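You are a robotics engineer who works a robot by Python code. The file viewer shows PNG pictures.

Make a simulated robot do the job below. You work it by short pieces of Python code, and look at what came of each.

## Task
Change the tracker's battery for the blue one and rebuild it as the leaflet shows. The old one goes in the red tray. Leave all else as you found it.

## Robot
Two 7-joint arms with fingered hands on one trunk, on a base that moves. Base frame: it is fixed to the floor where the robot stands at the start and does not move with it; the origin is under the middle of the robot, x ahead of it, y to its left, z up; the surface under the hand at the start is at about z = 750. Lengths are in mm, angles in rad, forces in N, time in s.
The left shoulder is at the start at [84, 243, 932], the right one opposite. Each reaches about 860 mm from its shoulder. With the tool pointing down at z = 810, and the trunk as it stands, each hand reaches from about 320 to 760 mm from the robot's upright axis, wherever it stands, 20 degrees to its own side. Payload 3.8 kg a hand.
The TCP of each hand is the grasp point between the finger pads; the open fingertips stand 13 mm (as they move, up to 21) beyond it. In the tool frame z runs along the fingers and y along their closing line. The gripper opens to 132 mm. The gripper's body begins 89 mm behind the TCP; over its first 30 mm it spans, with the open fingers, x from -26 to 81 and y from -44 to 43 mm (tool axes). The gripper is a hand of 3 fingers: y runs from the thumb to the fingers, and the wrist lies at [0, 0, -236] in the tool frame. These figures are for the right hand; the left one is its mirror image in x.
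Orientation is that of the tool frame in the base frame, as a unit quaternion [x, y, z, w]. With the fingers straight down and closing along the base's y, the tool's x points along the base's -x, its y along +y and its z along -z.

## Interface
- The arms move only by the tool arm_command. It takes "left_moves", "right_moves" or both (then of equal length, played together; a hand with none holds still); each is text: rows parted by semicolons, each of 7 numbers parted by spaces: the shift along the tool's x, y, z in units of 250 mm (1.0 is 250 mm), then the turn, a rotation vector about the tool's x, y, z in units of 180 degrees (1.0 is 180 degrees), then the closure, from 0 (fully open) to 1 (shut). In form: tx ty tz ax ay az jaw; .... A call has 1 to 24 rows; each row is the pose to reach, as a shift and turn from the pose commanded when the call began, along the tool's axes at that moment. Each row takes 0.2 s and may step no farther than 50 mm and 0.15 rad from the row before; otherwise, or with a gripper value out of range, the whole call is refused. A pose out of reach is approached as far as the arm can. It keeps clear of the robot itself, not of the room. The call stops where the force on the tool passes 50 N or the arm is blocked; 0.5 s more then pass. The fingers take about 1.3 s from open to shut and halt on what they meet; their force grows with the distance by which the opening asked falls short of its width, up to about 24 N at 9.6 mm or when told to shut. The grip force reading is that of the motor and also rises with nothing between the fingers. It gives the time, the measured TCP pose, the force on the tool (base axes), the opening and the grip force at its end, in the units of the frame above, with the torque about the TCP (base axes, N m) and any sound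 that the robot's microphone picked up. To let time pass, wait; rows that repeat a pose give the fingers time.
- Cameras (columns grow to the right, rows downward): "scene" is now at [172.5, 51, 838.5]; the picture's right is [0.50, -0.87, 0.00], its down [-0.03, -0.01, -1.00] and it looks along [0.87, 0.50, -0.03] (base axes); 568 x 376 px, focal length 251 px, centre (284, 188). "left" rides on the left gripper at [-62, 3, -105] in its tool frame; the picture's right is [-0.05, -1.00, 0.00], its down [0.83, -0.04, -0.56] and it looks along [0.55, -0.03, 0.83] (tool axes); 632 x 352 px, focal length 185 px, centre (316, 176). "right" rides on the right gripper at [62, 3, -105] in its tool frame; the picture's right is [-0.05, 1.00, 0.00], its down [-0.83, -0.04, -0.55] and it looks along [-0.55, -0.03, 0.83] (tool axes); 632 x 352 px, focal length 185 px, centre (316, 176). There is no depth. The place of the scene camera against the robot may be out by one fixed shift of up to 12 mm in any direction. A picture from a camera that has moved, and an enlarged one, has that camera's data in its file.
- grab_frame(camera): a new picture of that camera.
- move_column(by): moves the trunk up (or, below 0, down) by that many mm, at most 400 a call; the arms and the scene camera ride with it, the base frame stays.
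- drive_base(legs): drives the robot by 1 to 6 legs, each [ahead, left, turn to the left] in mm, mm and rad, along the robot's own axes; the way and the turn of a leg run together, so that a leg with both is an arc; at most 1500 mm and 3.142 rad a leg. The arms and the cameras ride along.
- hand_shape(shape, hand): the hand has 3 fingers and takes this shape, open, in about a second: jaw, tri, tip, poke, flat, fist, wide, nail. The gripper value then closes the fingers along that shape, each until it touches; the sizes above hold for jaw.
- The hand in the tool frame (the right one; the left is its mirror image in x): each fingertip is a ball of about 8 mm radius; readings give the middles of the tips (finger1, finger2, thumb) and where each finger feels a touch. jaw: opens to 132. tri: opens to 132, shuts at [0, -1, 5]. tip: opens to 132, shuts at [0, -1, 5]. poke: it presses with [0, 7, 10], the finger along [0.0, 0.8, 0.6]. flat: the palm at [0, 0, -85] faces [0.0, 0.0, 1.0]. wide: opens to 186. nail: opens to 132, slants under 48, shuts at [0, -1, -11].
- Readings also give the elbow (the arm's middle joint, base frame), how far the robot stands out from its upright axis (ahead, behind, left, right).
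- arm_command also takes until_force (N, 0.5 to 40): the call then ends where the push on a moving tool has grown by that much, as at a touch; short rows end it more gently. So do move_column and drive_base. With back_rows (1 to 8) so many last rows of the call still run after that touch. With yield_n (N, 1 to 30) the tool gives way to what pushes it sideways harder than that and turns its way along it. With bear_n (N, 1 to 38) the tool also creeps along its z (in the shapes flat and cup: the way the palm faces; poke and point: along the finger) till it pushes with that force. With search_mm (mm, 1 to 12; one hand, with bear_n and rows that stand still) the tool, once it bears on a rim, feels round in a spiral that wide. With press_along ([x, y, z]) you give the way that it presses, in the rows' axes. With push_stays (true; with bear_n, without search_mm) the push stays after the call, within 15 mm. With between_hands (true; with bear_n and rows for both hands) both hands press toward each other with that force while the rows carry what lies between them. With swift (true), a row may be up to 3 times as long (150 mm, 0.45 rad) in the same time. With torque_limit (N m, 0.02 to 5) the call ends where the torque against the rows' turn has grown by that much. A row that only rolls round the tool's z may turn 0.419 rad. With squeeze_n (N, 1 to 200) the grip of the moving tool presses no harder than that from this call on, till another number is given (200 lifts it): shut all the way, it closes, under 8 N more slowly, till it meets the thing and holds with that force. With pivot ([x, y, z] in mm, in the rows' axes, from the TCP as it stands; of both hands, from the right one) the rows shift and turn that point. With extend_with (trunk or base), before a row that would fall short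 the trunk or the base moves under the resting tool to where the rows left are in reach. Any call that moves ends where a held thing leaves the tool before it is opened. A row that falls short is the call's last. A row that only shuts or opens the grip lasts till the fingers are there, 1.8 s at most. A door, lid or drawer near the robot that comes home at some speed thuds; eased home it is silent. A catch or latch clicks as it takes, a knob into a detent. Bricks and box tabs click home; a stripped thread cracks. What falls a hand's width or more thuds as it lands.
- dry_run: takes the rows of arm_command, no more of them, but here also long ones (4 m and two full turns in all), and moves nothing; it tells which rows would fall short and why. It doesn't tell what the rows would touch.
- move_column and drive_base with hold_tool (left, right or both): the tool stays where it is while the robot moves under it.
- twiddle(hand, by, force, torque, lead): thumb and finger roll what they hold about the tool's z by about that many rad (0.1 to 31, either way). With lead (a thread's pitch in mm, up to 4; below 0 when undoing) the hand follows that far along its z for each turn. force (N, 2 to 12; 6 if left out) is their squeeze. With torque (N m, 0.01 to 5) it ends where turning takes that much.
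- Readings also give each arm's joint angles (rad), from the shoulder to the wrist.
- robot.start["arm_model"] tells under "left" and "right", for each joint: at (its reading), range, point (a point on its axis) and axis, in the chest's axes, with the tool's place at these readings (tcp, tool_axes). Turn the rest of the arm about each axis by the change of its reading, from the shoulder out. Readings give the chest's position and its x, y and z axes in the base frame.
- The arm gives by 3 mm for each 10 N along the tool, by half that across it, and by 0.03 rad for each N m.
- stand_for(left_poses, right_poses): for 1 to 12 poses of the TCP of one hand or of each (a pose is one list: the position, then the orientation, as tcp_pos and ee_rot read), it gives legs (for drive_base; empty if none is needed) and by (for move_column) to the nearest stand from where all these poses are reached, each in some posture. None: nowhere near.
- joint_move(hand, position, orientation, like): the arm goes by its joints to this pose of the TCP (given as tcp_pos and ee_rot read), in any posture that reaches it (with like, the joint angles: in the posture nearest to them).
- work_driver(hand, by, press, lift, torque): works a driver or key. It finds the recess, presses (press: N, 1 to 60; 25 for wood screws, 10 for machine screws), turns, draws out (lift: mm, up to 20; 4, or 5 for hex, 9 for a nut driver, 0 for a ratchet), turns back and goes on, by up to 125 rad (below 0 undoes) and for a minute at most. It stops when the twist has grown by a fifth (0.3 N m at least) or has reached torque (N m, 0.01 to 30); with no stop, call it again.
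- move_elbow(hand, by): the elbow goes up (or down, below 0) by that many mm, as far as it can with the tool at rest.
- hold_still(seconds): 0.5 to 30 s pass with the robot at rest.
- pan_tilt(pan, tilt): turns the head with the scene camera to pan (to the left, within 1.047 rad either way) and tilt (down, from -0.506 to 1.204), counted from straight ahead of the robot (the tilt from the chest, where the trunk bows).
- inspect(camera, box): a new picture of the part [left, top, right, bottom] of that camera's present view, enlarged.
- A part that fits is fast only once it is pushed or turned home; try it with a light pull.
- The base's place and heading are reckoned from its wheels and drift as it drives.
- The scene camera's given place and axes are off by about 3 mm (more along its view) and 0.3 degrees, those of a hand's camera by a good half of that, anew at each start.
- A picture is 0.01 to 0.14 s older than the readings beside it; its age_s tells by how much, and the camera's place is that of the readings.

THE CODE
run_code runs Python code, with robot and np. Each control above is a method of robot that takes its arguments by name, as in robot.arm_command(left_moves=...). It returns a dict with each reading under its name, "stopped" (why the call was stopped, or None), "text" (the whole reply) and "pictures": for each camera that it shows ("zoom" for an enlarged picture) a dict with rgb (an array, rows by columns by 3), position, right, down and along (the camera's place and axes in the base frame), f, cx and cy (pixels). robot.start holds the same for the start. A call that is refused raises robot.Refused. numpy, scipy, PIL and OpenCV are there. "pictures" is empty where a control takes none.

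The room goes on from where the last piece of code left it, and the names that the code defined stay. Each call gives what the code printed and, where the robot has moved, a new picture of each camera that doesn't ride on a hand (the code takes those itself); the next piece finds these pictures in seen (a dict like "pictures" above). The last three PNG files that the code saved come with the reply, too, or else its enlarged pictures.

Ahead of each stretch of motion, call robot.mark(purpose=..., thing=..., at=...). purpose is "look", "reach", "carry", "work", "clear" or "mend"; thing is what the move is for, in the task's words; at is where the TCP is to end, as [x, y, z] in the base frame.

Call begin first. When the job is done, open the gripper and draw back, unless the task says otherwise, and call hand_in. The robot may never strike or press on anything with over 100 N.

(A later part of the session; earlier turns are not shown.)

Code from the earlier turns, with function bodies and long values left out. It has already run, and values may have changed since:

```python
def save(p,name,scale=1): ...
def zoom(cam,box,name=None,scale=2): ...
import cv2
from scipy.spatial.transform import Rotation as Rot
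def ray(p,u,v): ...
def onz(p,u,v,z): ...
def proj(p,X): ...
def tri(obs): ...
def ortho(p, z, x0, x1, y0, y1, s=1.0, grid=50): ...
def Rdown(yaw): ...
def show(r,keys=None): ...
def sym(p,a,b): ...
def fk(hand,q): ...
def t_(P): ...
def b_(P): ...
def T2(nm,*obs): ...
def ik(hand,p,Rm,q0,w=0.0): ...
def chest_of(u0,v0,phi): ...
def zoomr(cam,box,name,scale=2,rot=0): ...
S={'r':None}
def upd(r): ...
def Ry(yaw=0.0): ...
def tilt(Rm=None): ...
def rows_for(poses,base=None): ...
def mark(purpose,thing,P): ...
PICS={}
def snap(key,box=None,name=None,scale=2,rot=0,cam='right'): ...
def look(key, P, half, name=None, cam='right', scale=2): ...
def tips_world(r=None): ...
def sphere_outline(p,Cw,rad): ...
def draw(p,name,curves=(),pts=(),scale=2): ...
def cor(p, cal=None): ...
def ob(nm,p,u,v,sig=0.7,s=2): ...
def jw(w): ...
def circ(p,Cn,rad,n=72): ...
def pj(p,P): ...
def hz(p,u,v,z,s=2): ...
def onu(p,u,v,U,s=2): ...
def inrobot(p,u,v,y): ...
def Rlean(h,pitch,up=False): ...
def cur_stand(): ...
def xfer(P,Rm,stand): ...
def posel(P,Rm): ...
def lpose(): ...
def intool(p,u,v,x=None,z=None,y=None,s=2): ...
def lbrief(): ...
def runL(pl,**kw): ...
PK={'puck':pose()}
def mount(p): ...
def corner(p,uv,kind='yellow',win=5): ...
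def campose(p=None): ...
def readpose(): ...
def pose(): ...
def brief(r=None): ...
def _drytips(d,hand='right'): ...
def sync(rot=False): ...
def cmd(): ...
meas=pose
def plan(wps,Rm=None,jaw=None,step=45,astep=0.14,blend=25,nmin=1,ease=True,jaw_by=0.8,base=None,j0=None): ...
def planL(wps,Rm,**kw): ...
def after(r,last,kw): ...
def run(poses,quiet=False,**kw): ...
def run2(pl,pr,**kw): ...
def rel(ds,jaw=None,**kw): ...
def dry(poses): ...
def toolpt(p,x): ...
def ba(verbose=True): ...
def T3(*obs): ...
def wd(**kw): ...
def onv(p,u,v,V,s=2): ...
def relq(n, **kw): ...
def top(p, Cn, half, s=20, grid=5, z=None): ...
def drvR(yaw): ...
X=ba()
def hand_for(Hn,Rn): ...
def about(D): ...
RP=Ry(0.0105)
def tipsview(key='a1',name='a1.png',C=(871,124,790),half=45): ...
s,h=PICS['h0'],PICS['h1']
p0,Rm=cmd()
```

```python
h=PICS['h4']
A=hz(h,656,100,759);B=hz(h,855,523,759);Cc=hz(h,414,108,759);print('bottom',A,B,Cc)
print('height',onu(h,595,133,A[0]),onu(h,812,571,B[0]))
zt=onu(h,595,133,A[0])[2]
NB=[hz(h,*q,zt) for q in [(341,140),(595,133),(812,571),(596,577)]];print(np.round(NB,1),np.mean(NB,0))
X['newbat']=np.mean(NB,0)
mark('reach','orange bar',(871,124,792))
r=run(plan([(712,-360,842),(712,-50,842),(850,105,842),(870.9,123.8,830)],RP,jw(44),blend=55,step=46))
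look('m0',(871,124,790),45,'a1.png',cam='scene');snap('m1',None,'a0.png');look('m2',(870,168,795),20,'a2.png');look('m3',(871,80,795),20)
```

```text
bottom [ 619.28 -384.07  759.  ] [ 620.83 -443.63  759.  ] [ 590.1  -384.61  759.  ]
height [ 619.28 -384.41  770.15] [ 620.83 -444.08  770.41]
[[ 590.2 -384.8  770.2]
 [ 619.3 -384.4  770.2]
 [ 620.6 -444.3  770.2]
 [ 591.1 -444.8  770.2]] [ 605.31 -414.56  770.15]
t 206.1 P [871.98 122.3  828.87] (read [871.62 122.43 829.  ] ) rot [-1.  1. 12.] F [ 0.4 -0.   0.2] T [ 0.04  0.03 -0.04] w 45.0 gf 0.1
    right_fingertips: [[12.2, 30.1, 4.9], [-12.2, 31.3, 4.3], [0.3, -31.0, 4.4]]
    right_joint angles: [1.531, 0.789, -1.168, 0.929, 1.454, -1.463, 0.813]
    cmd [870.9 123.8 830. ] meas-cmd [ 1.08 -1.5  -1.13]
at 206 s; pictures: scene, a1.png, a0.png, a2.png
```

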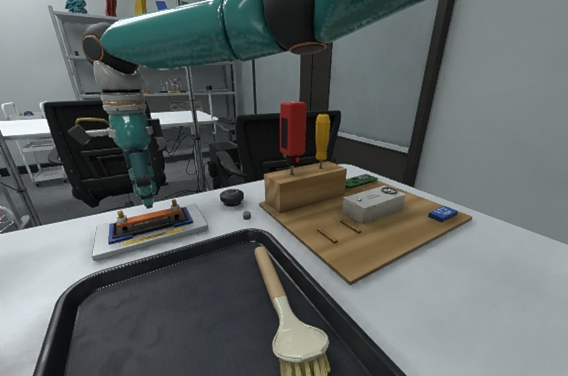

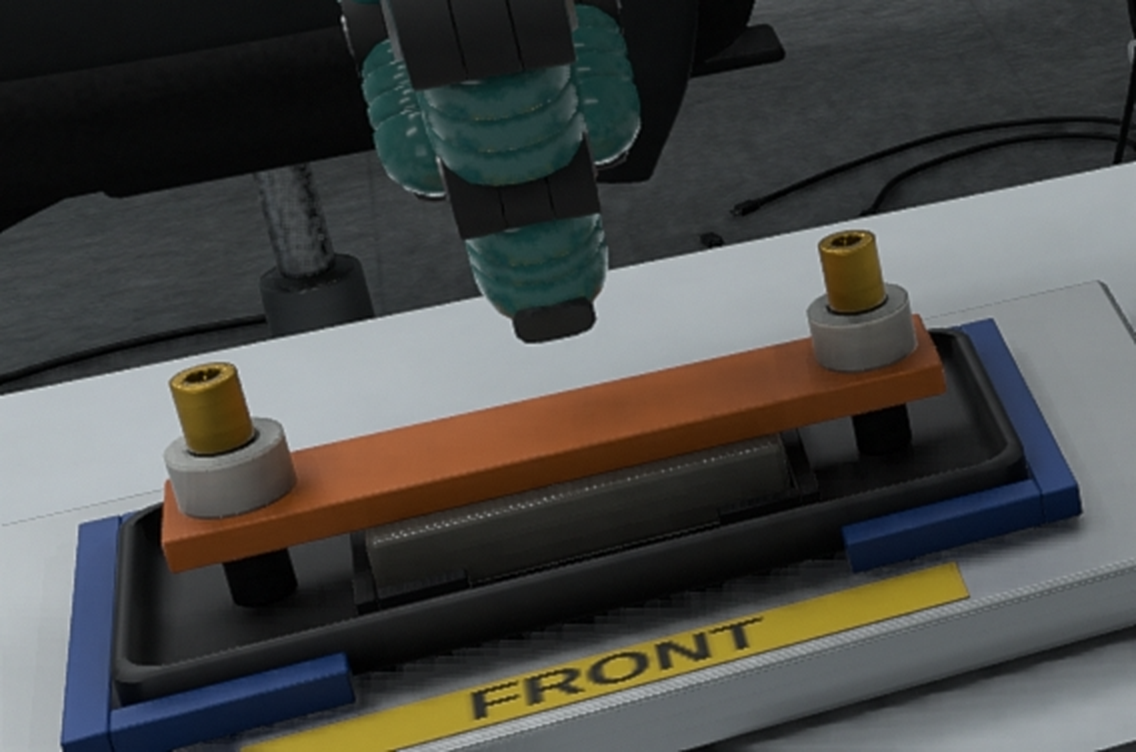

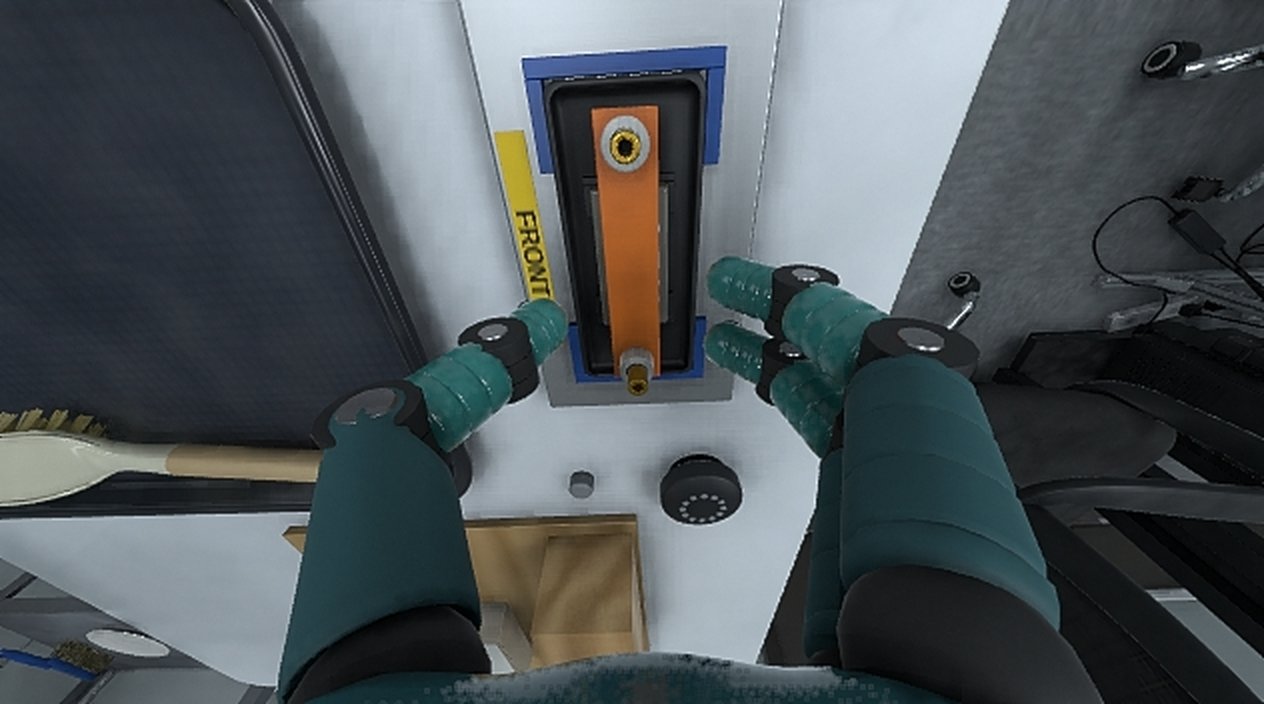

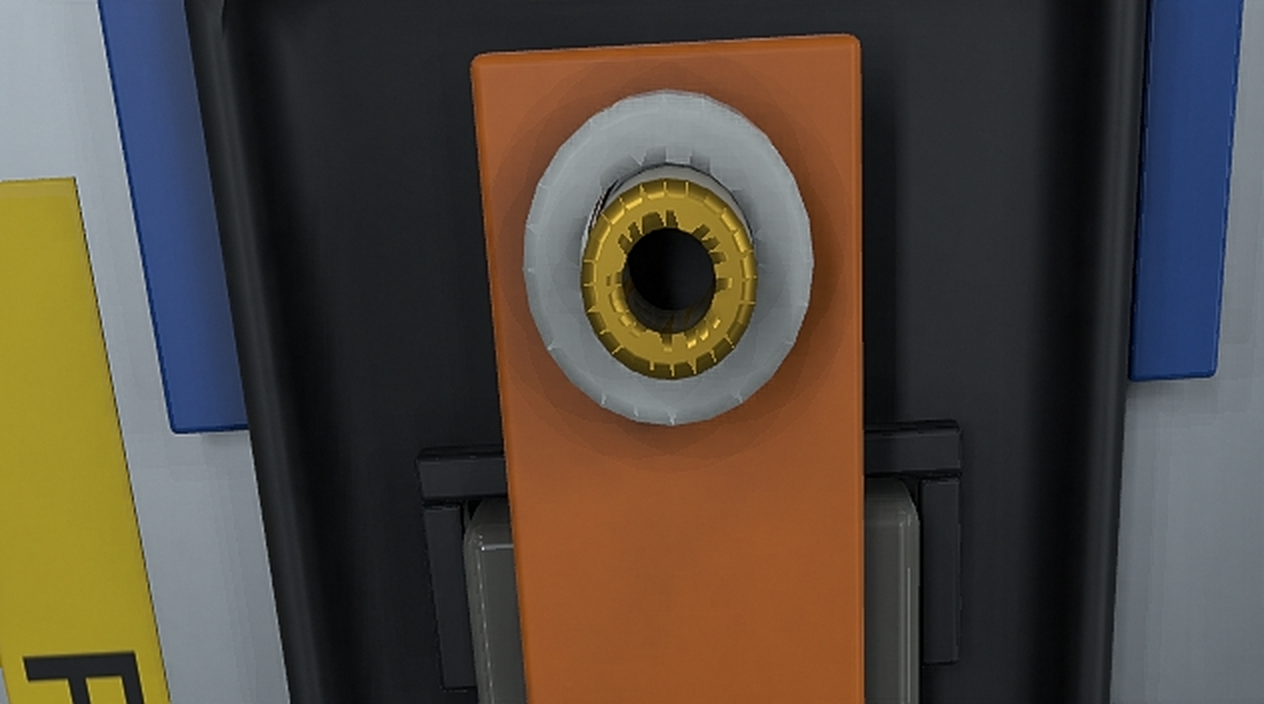

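```python
s,h,m2,m3=PICS['m0'],PICS['m1'],PICS['m2'],PICS['m3']
FL,e=T3((s,166,542),(m2,473,55));print('barFL',FL,e,'bottom',onu(s,172,571,FL[0]))
FR,e=T3((s,941,365),(h,614.5,376));print('barFR',FR,e,'bottom',onu(s,944,392,FR[0]))
BR,e=T3((s,920,314),(h,660,375));print('barBR',BR,e)
zb=FL[2];print('BL',hz(m2,859,35,zb),'edges',hz(m2,528,700,zb),hz(m2,863,700,zb))
print('postL',T3((s,203,374),(m2,669,279)))
for nm,pts,z in [('post',[(583,280),(756,280),(669,180),(671,379)],806.4),('sp out',[(524,250),(814,258),(672,91),(672,425)],796),('sp in',[(583,250),(752,240),(672,164)],796)]:
    print(nm,[hz(m2,*q,z).round(2)[:2].tolist() for q in pts])
print('spacer top front',onu(s,232,478,870.2-9),'bottom',onu(s,238,515,870.2-9))
B,e=T3((s,370,541),(m2,483,545));print('batt top FL',B,e,'FR',onu(s,783,444,B[0]+0.6))
print('bay wall FL',T3((s,357,596),(m2,418,456)))
draw(m3,'a2.png')
```

```text
barFL [860.1  179.71 784.83] [0.24, 0.24] bottom [860.1  179.79 779.82]
barFR [860.33  67.78 785.47] [0.18, 0.18] bottom [860.33  67.9  780.49]
barBR [883.13  67.39 785.05] [0.01, 0.01]
BL [881.97 180.04 784.83] edges [860.15 144.3  784.83] [882.24 143.43 784.83]
postL (array([871.01, 170.29, 806.15]), [0.02, 0.02])
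post [[866.63, 170.46], [875.44, 170.11], [871.22, 174.67], [870.89, 165.75]]
sp out [[862.96, 171.08], [878.84, 170.07], [871.42, 178.1], [870.64, 162.05]]
sp in [[866.19, 170.95], [875.46, 171.07], [871.26, 174.8]]
spacer top front [861.2  169.24 792.5 ] bottom [861.2  169.8  786.14]
batt top FL [857.43 153.23 778.74] [0.42, 0.42] FR [858.03  93.8  778.82]
bay wall FL (array([852.99, 157.07, 772.01]), [0.25, 0.25])
at 206 s; pictures: a2.png
```

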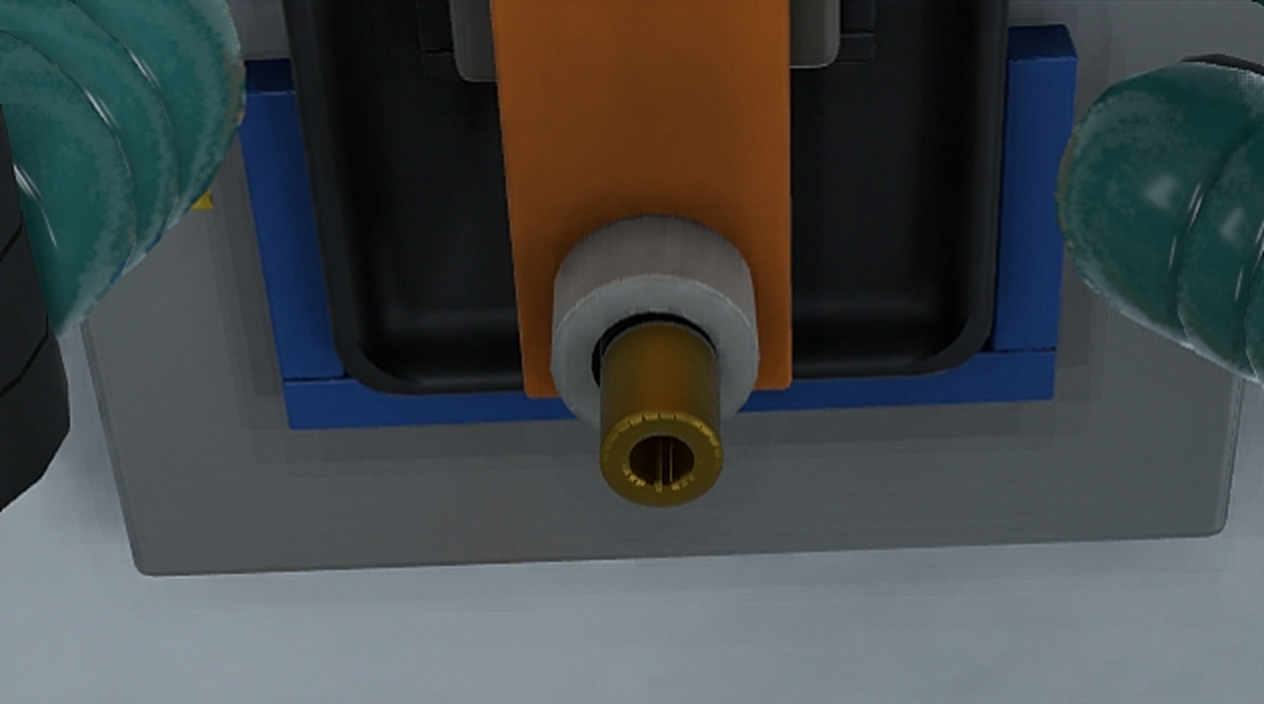

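```python
r=upd(robot.hand_shape(shape='nail',hand='right'));S['jaw']=0.0;print(r['right_fingertips'],r['right_grip_width'])
r=run(plan([(870.9,123.8,808)],RP,jw(32),nmin=4,jaw_by=1.0)+[(np.array([870.9,123.8,808]),RP,jw(32))])
tipsview();snap('m1',None,'a0.png');look('m2',(871,124,800),40,'a2.png',cam='left')
```

```text
[[12.8, 71.3, 5.3], [-12.2, 71.2, 6.3], [0.6, -73.1, 5.4]] 130.3
t 208.5 P [872.33 122.84 807.58] (read [872.53 122.83 808.  ] ) rot [ 0. -1. 11.] F [0.2 0.7 0.4] T [0.   0.   0.02] w 53.1 gf 0.0
    right_fingertips: [[11.4, 29.0, -10.1], [-12.2, 29.2, -10.5], [0.8, -41.9, 0.8]]
    right_joint angles: [1.504, 0.757, -1.169, 0.888, 1.438, -1.429, 0.798]
    cmd [870.9 123.8 808. ] meas-cmd [ 1.43 -0.96 -0.42]
[901.2 134.6 817.7]
[901.6 111.  818.1]
[830.4 123.2 806.7]
at 209 s; pictures: scene, a1.png, a0.png, a2.png
```

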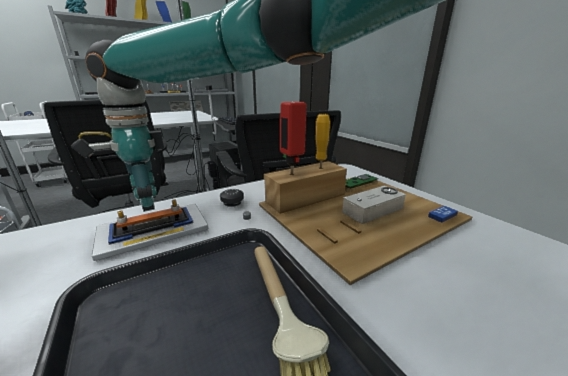

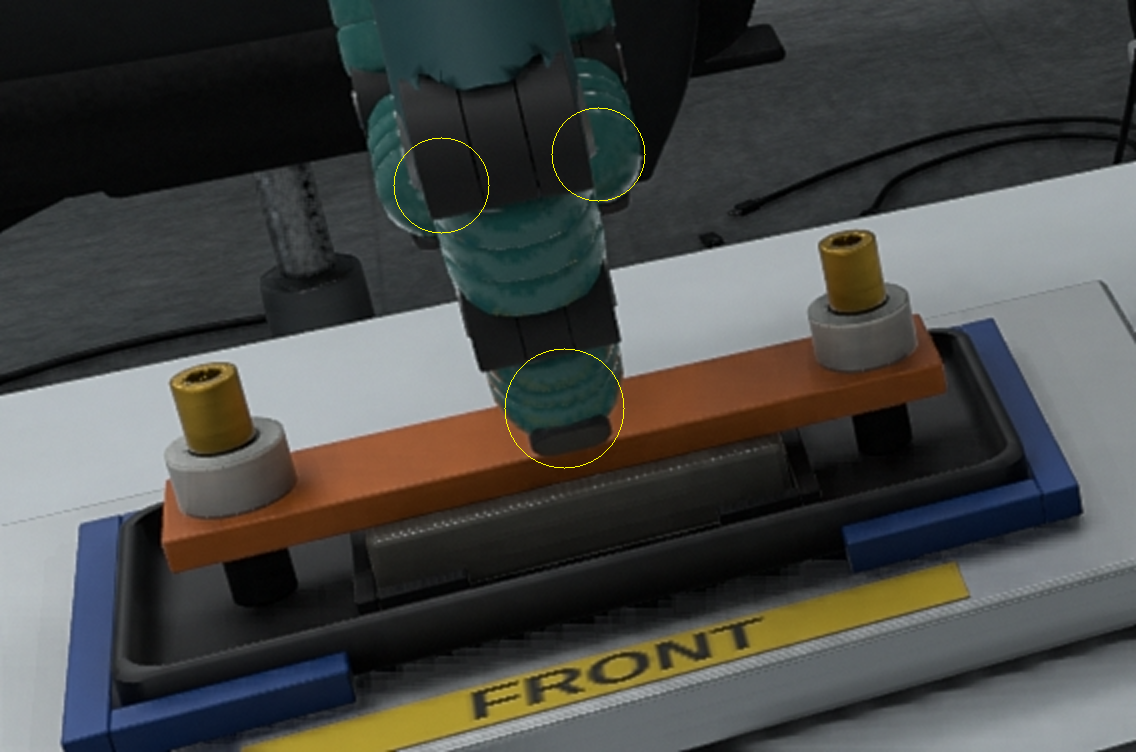

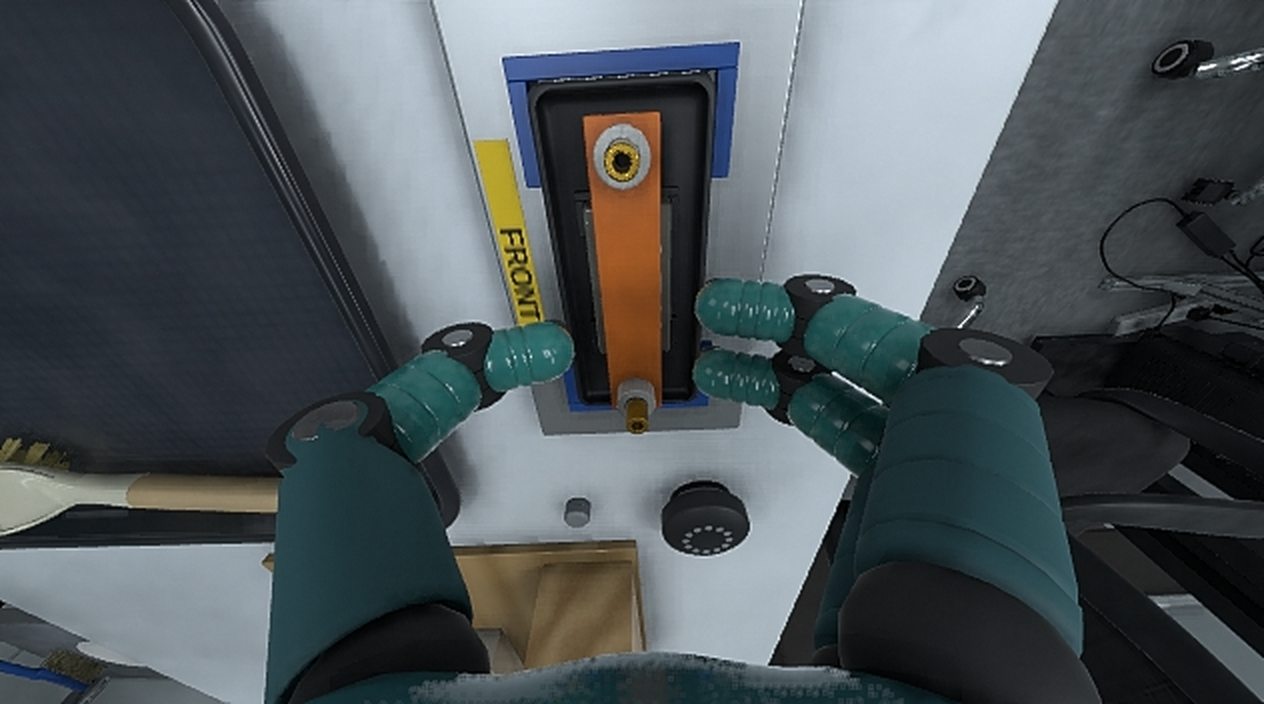

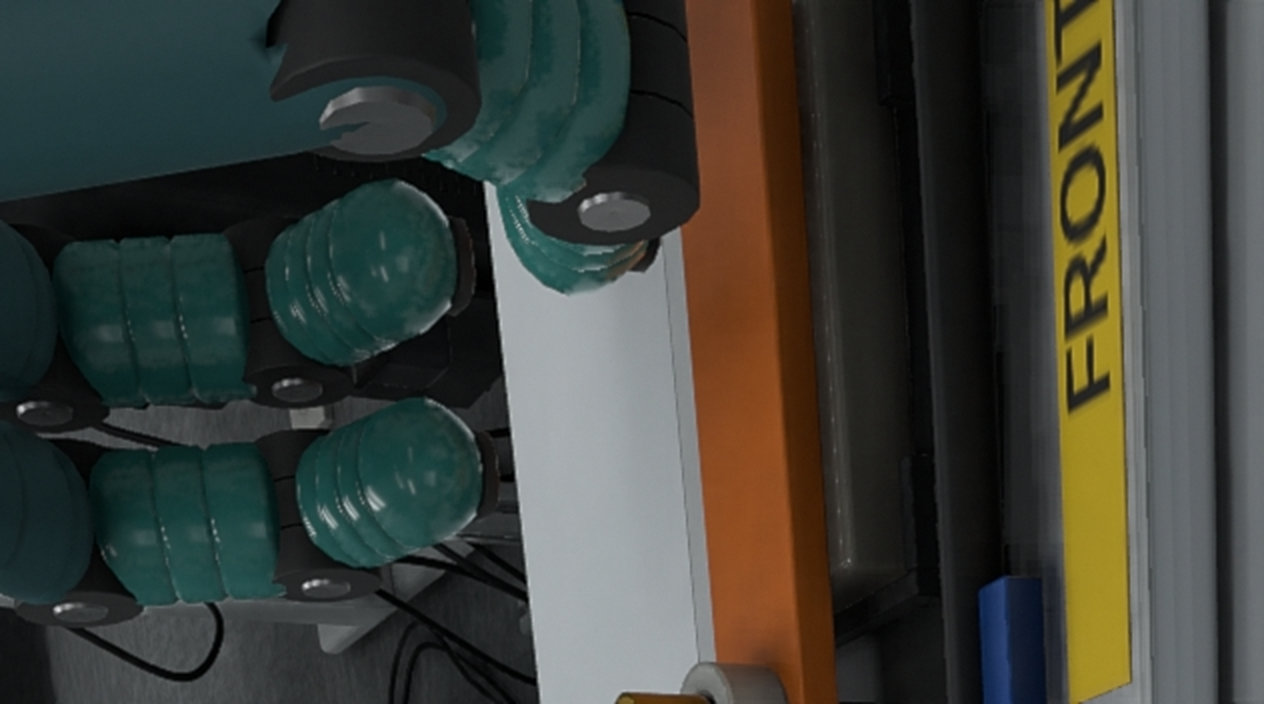

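```python
upd(robot.hold_still(seconds=0.5));brief()
tipsview();look('m1',(871,124,812),35,'a0.png');look('m2',(871,124,805),40,'a2.png',cam='left')
```

```text
t 209.5 P [872.38 122.83 807.78] (read [872.62 122.8  808.2 ] ) rot [ 0. -1. 11.] F [ 0.4 -0.8  0.4] T [-0.02  0.01  0.01] w 33.1 gf 0.1
    right_mean force: [-0.2, 0.08, -0.06]
    right_fingertips: [[12.1, 24.4, -10.9], [-12.1, 24.1, -10.7], [0.2, -26.3, -11.7]]
    right_joint angles: [1.504, 0.759, -1.169, 0.888, 1.438, -1.429, 0.798]
[896.6 135.2 818.7]
[896.6 111.  818.5]
[846.1 122.7 819.4]
at 210 s; pictures: scene, a1.png, a0.png, a2.png
```

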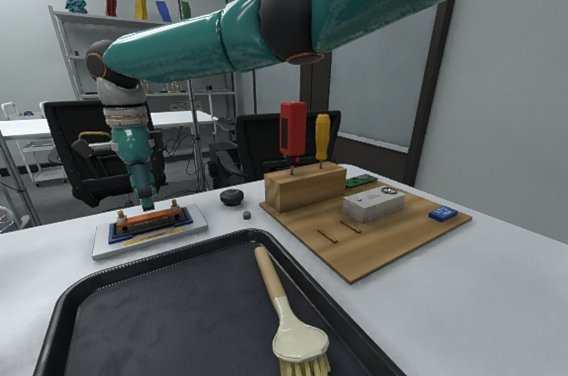

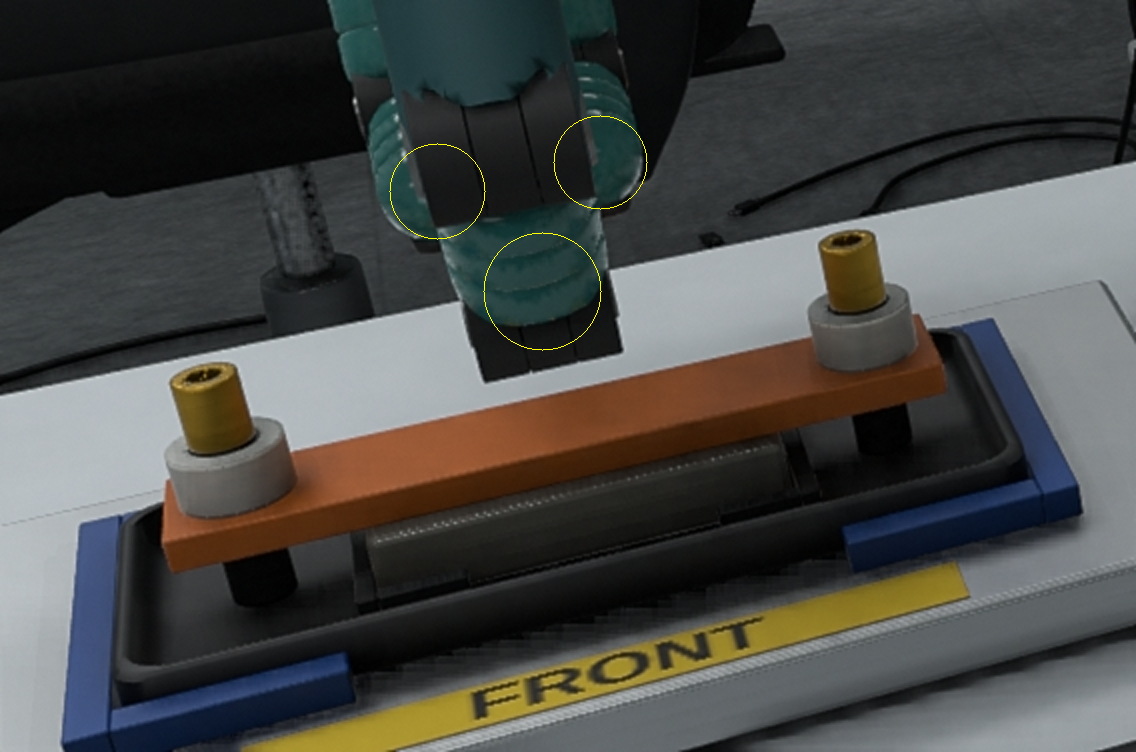

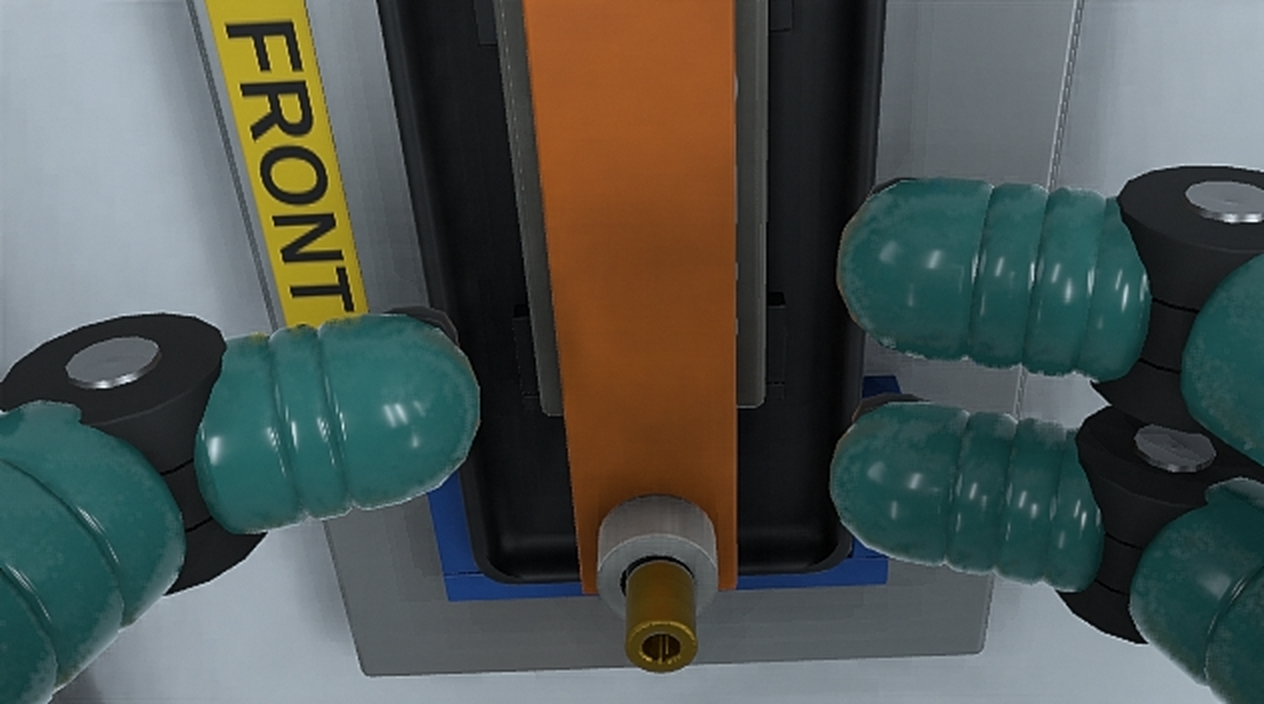

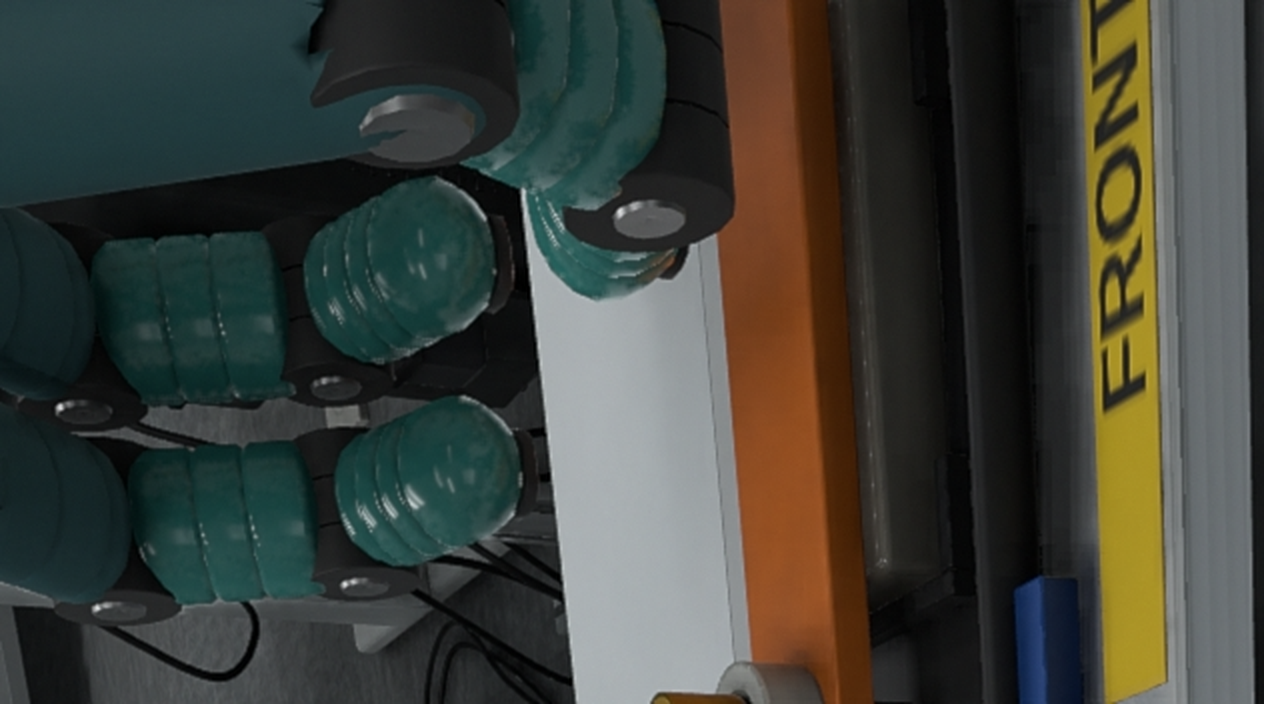

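```python
P,Rm=meas()
a=look('n1',P+Rm.apply([3,-22,-5]),14,'a0.png');b=look('n2',P+Rm.apply([0,22,-5]),16,'a1.png');c=look('n3',P+Rm.apply([0,0,-5]),22,'a2.png',cam='left')
```

```text
at 210 s; pictures: a0.png, a1.png, a2.png
```

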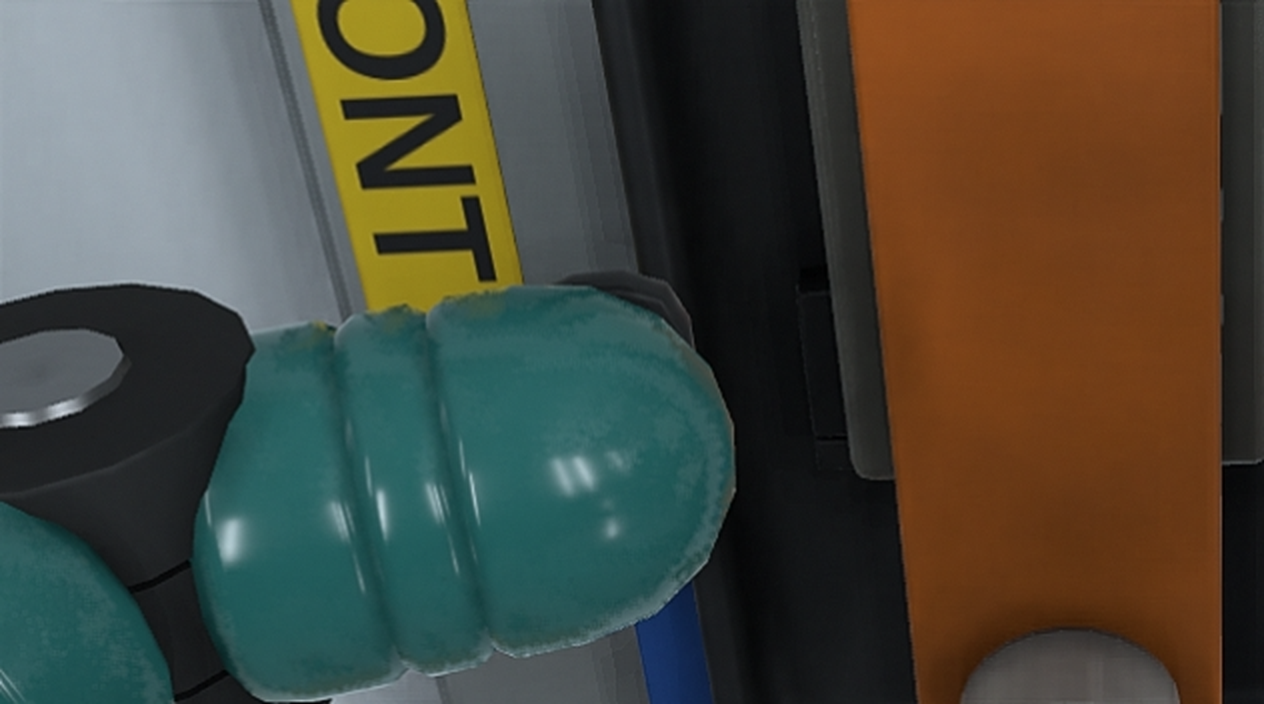

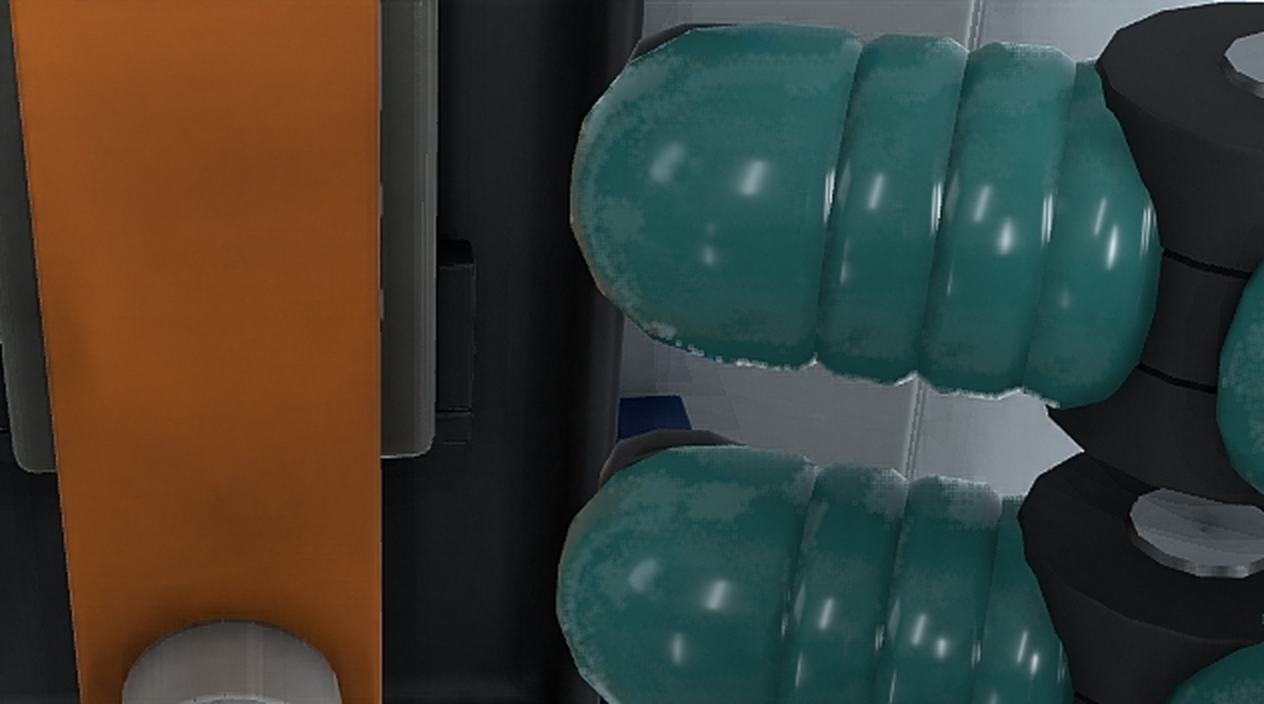

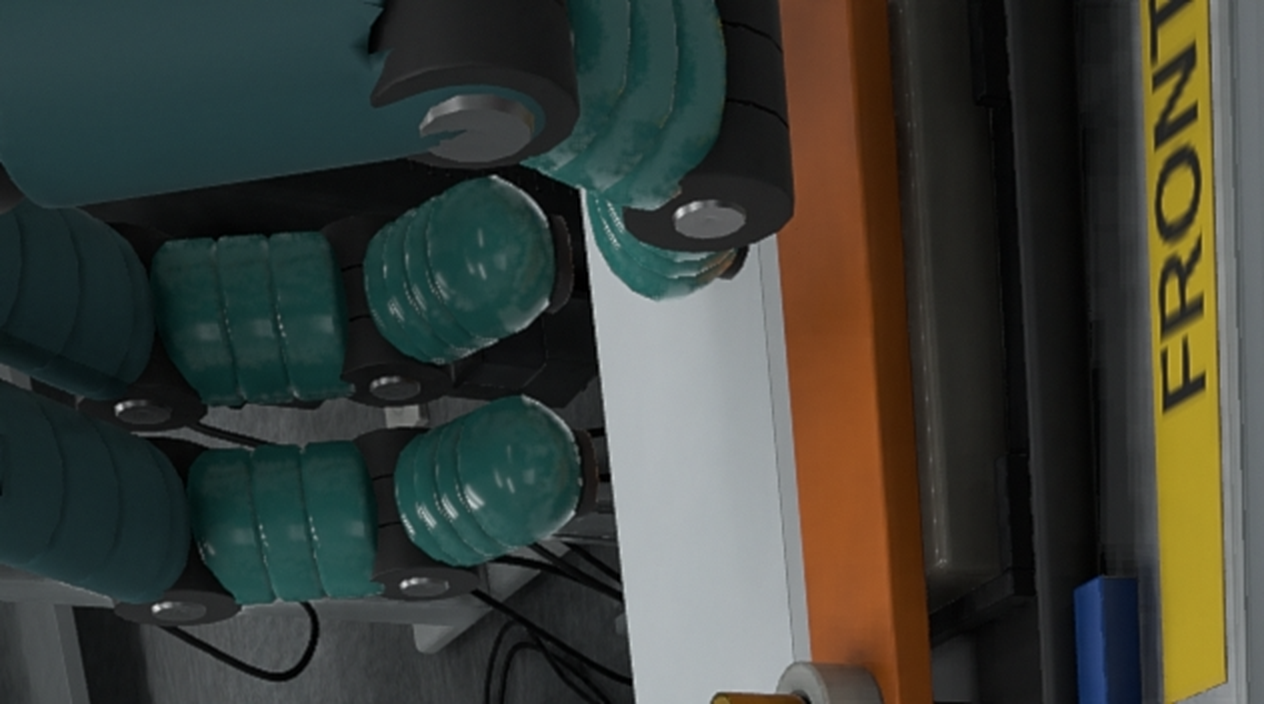

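```python
a,b=PICS['n1'],PICS['n2']
for x in [3,4,5]: print('thumb nail tip',intool(a,692,335,x=x).round(1))
for x in [6,7]: print('thumb nail side',intool(a,610,271,x=x).round(1),intool(a,565,280,x=x).round(1))
print('thumb ball inner',intool(a,736,455,x=0).round(1))
for x in [-9,-8,-7]: print('f2 nail tip',intool(b,600,478,x=x).round(1))
for x in [-6.5,-5.5]: print('f2 nail side',intool(b,680,429,x=x).round(1),intool(b,740,442,x=x).round(1))
print('f2 ball inner',intool(b,557,590,x=-12).round(1),'f1',intool(b,571,195,x=12).round(1))
P,Rm=meas();s=PICS['a1']
for y in [19,21,23]:
    q=onu(s,418,251,P[0]+y);print(y,Rm.inv().apply(q-P).round(1))
print('bar edges',intool(a,893,480,z=807.8-785.2).round(1),intool(a,1221,480,z=807.8-785.2).round(1))
```

```text
thumb nail tip [  3.  -19.7  -5.2]
thumb nail tip [  4.  -19.3  -6.9]
thumb nail tip [  5.  -18.9  -8.6]
thumb nail side [  6.  -23.6  -3.5] [  6.  -25.8  -4.2]
thumb nail side [  7.  -23.2  -5.3] [  7.  -25.3  -6. ]
thumb ball inner [  0.  -17.1 -11.9]
f2 nail tip [-9.  19.  -4.3]
f2 nail tip [-8.  18.7 -5.7]
f2 nail tip [-7.  18.5 -7.2]
f2 nail side [-6.5 23.3 -3.6] [-6.5 26.2 -5.1]
f2 nail side [-5.5 22.9 -5.1] [-5.5 25.8 -6.6]
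f2 ball inner [-12.   16.  -10.1] f1 [ 12.   15.6 -11.5]
19 [16.6 19.2 -3.3]
21 [16.7 21.2 -2.5]
23 [16.8 23.2 -1.7]
bar edges [-25.3 -13.6  22.6] [-26.5   8.8  22.6]
at 210 s; pictures: none, as the robot has not moved
```

```python
p=snap('m1',None)
def edge_y(p,x,z,y0,y1,score):
    # strongest step of score along tool y, at tool x,z
    ys=np.arange(y0,y1,0.05);Rm=Rot.from_quat(p['q']);W=p['tcp']+Rm.apply(np.stack([np.full_like(ys,x),ys,np.full_like(ys,z)],1))
    uv=proj(cor(p),W)-0.5
    im=cv2.remap(np.ascontiguousarray(p['rgb']).astype('f4'),uv[None,:,0].astype('f4'),uv[None,:,1].astype('f4'),cv2.INTER_LINEAR)[0]
    sc=cv2.GaussianBlur(score(im)[None].astype('f4'),(0,0),3)[0];g=np.abs(np.gradient(sc));return ys[np.argmax(g)]
org=lambda im: im[:,0]-im[:,2]
q=look('m4',(871,124,785),62)
for x in [35,20,0,-20,-35]:
    a,b=edge_y(q,x,22.6,-18,-6,org),edge_y(q,x,22.6,4,15,org);print(x,round(a,2),round(b,2),round((a+b)/2,2))
```

```text
35 -12.95 9.25 -1.85
20 -13.05 9.15 -1.95
0 -13.2 8.95 -2.12
-20 -13.3 8.75 -2.27
-35 -13.5 8.7 -2.4
at 210 s; pictures: 782_zoom.png
```

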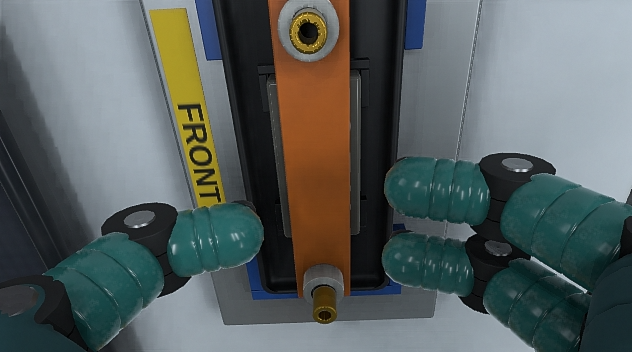

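```python
RB=Ry(0.005)
mark('reach','orange bar',(870.9,123.8,780))
r=run(plan([(869.4,124.4,798),(869.4,124.4,780.3)],RB,step=12,blend=3),until_force=4)
tipsview();q=look('m4',(871,124,785),40,'a0.png');look('m2',(871,124,785),25,'a2.png',cam='left')
zz=meas()[0][2]-785.2
for x in [35,25,-25,-35]:
    a,b=edge_y(q,x,zz,-15,-6,org),edge_y(q,x,zz,4,14,org);print(x,round(a,2),round(b,2),round((a+b)/2,2))
```

```text
t 211.1 P [868.56 122.88 780.75] (read [869.69 122.41 781.6 ] ) rot [-1. -1.  1.] F [ 0.7 -0.9 -0.1] T [-0.03  0.02  0.02] w 33.1 gf 0.0
    right_fingertips: [[12.1, 24.4, -10.9], [-12.1, 24.1, -10.7], [0.2, -26.3, -11.7]]
    right_joint angles: [1.466, 0.731, -1.169, 0.86, 1.419, -1.388, 0.796]
    cmd [869.4 124.4 780.3] meas-cmd [-0.84 -1.52  0.45]
[892.9 135.  791.7]
[892.7 110.8 791.5]
[842.3 123.1 792.4]
35 -11.95 10.2 -0.87
25 -11.9 10.2 -0.85
-25 -11.6 10.4 -0.6
-35 -11.6 10.55 -0.52
at 211 s; pictures: scene, a1.png, a0.png, a2.png
```

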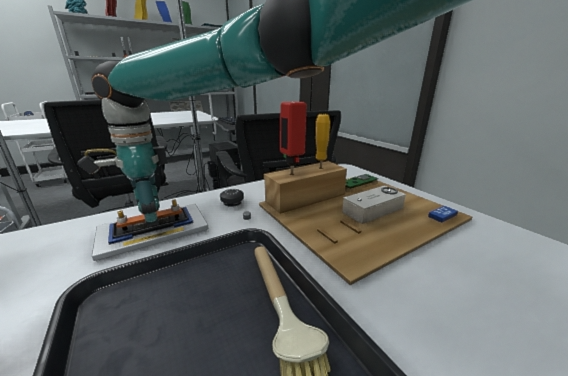

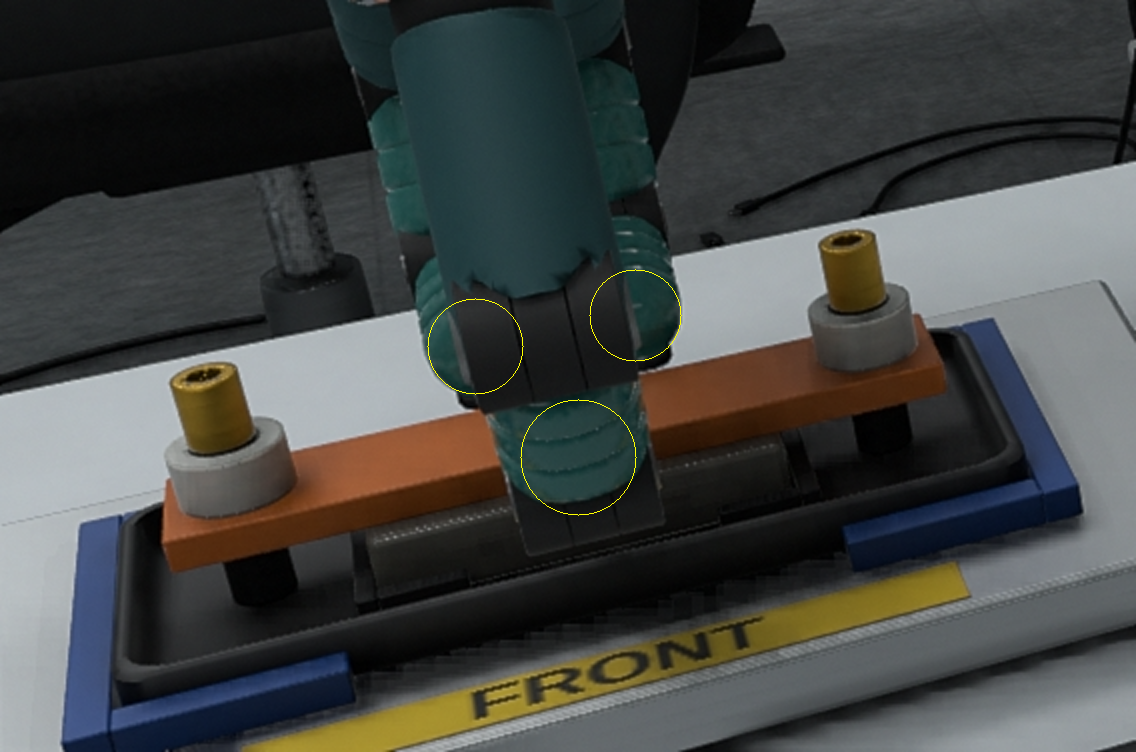

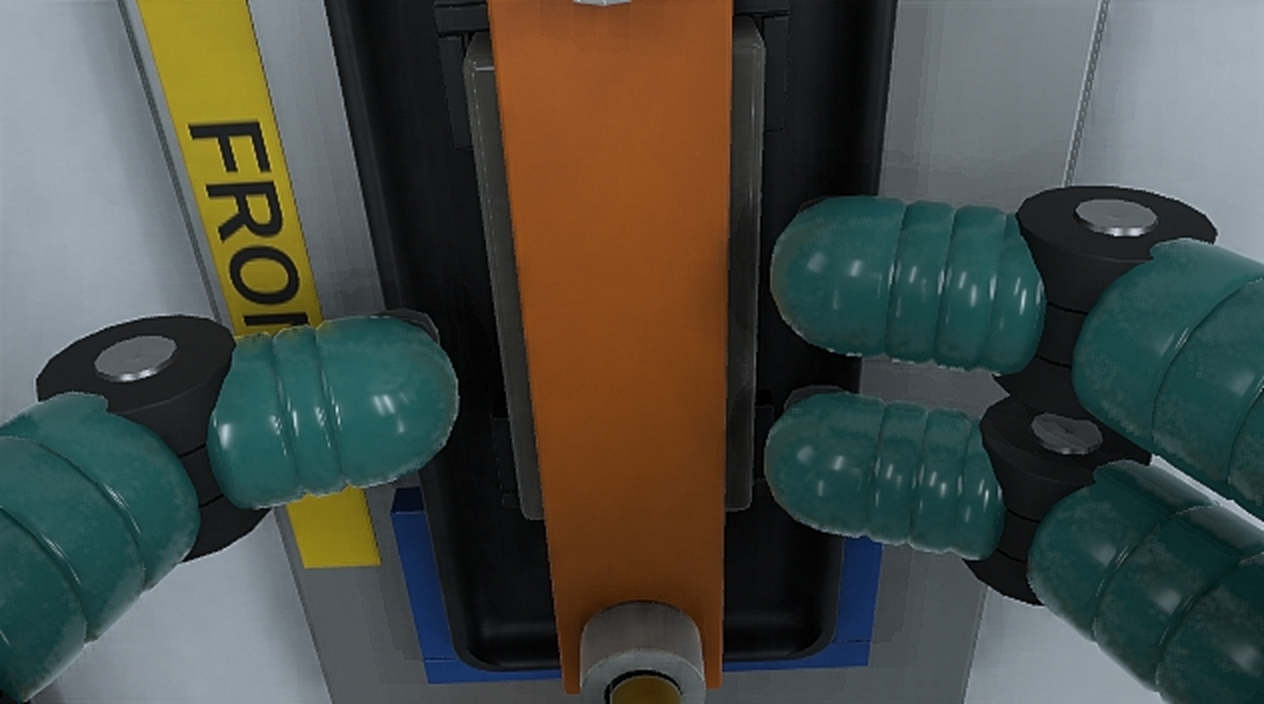

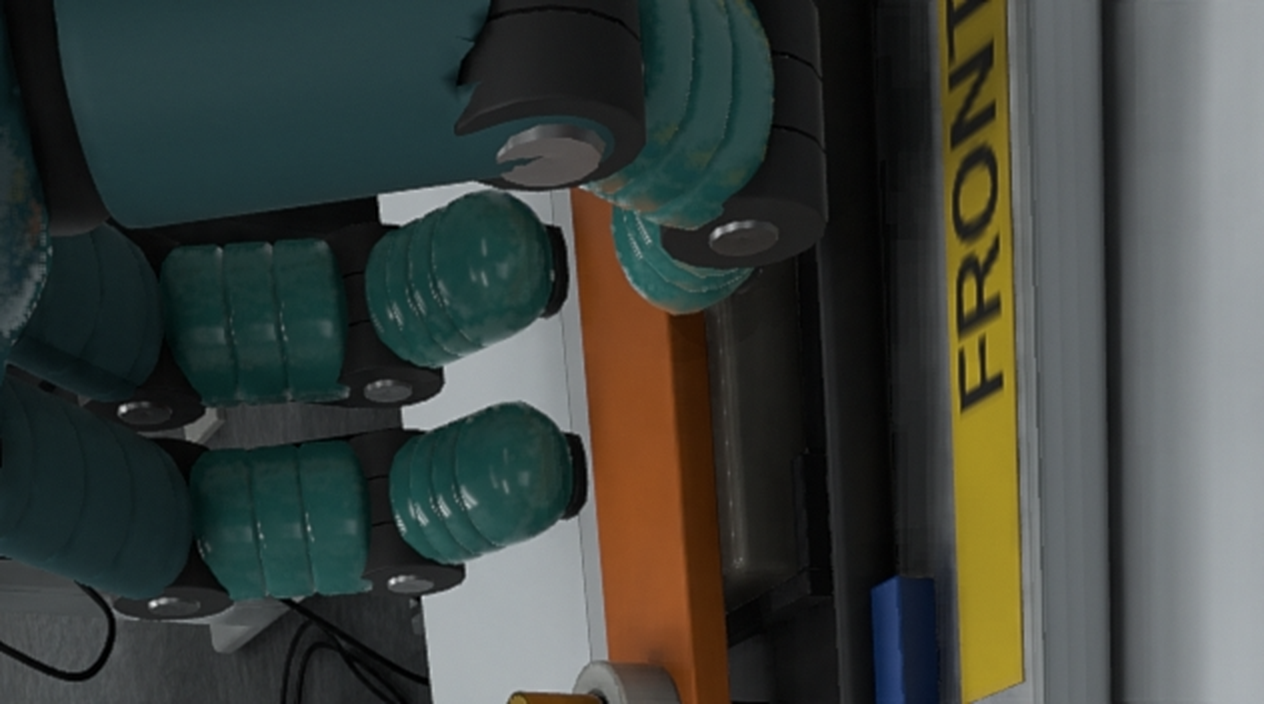

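```python
s=look('n4',(880,124,785),20,'a1.png',cam='scene')
s1=PICS['a1']
for U in [889.5,891,892.5]: print(U,onu(s1,468,409,U).round(1),onu(s1,664,369,U).round(1))
print('bar back edge',onu(s1,440,421,882.1).round(1),onu(s1,690,365,882.3).round(1))
```

```text
889.5 [889.5 138.1 782.3] [889.5 108.4 782. ]
891 [891.  138.2 781.6] [891.  108.4 781.3]
892.5 [892.5 138.2 780.9] [892.5 108.4 780.6]
bar back edge [882.1 142.  784.7] [882.3 104.5 785.1]
at 211 s; pictures: a1.png
```

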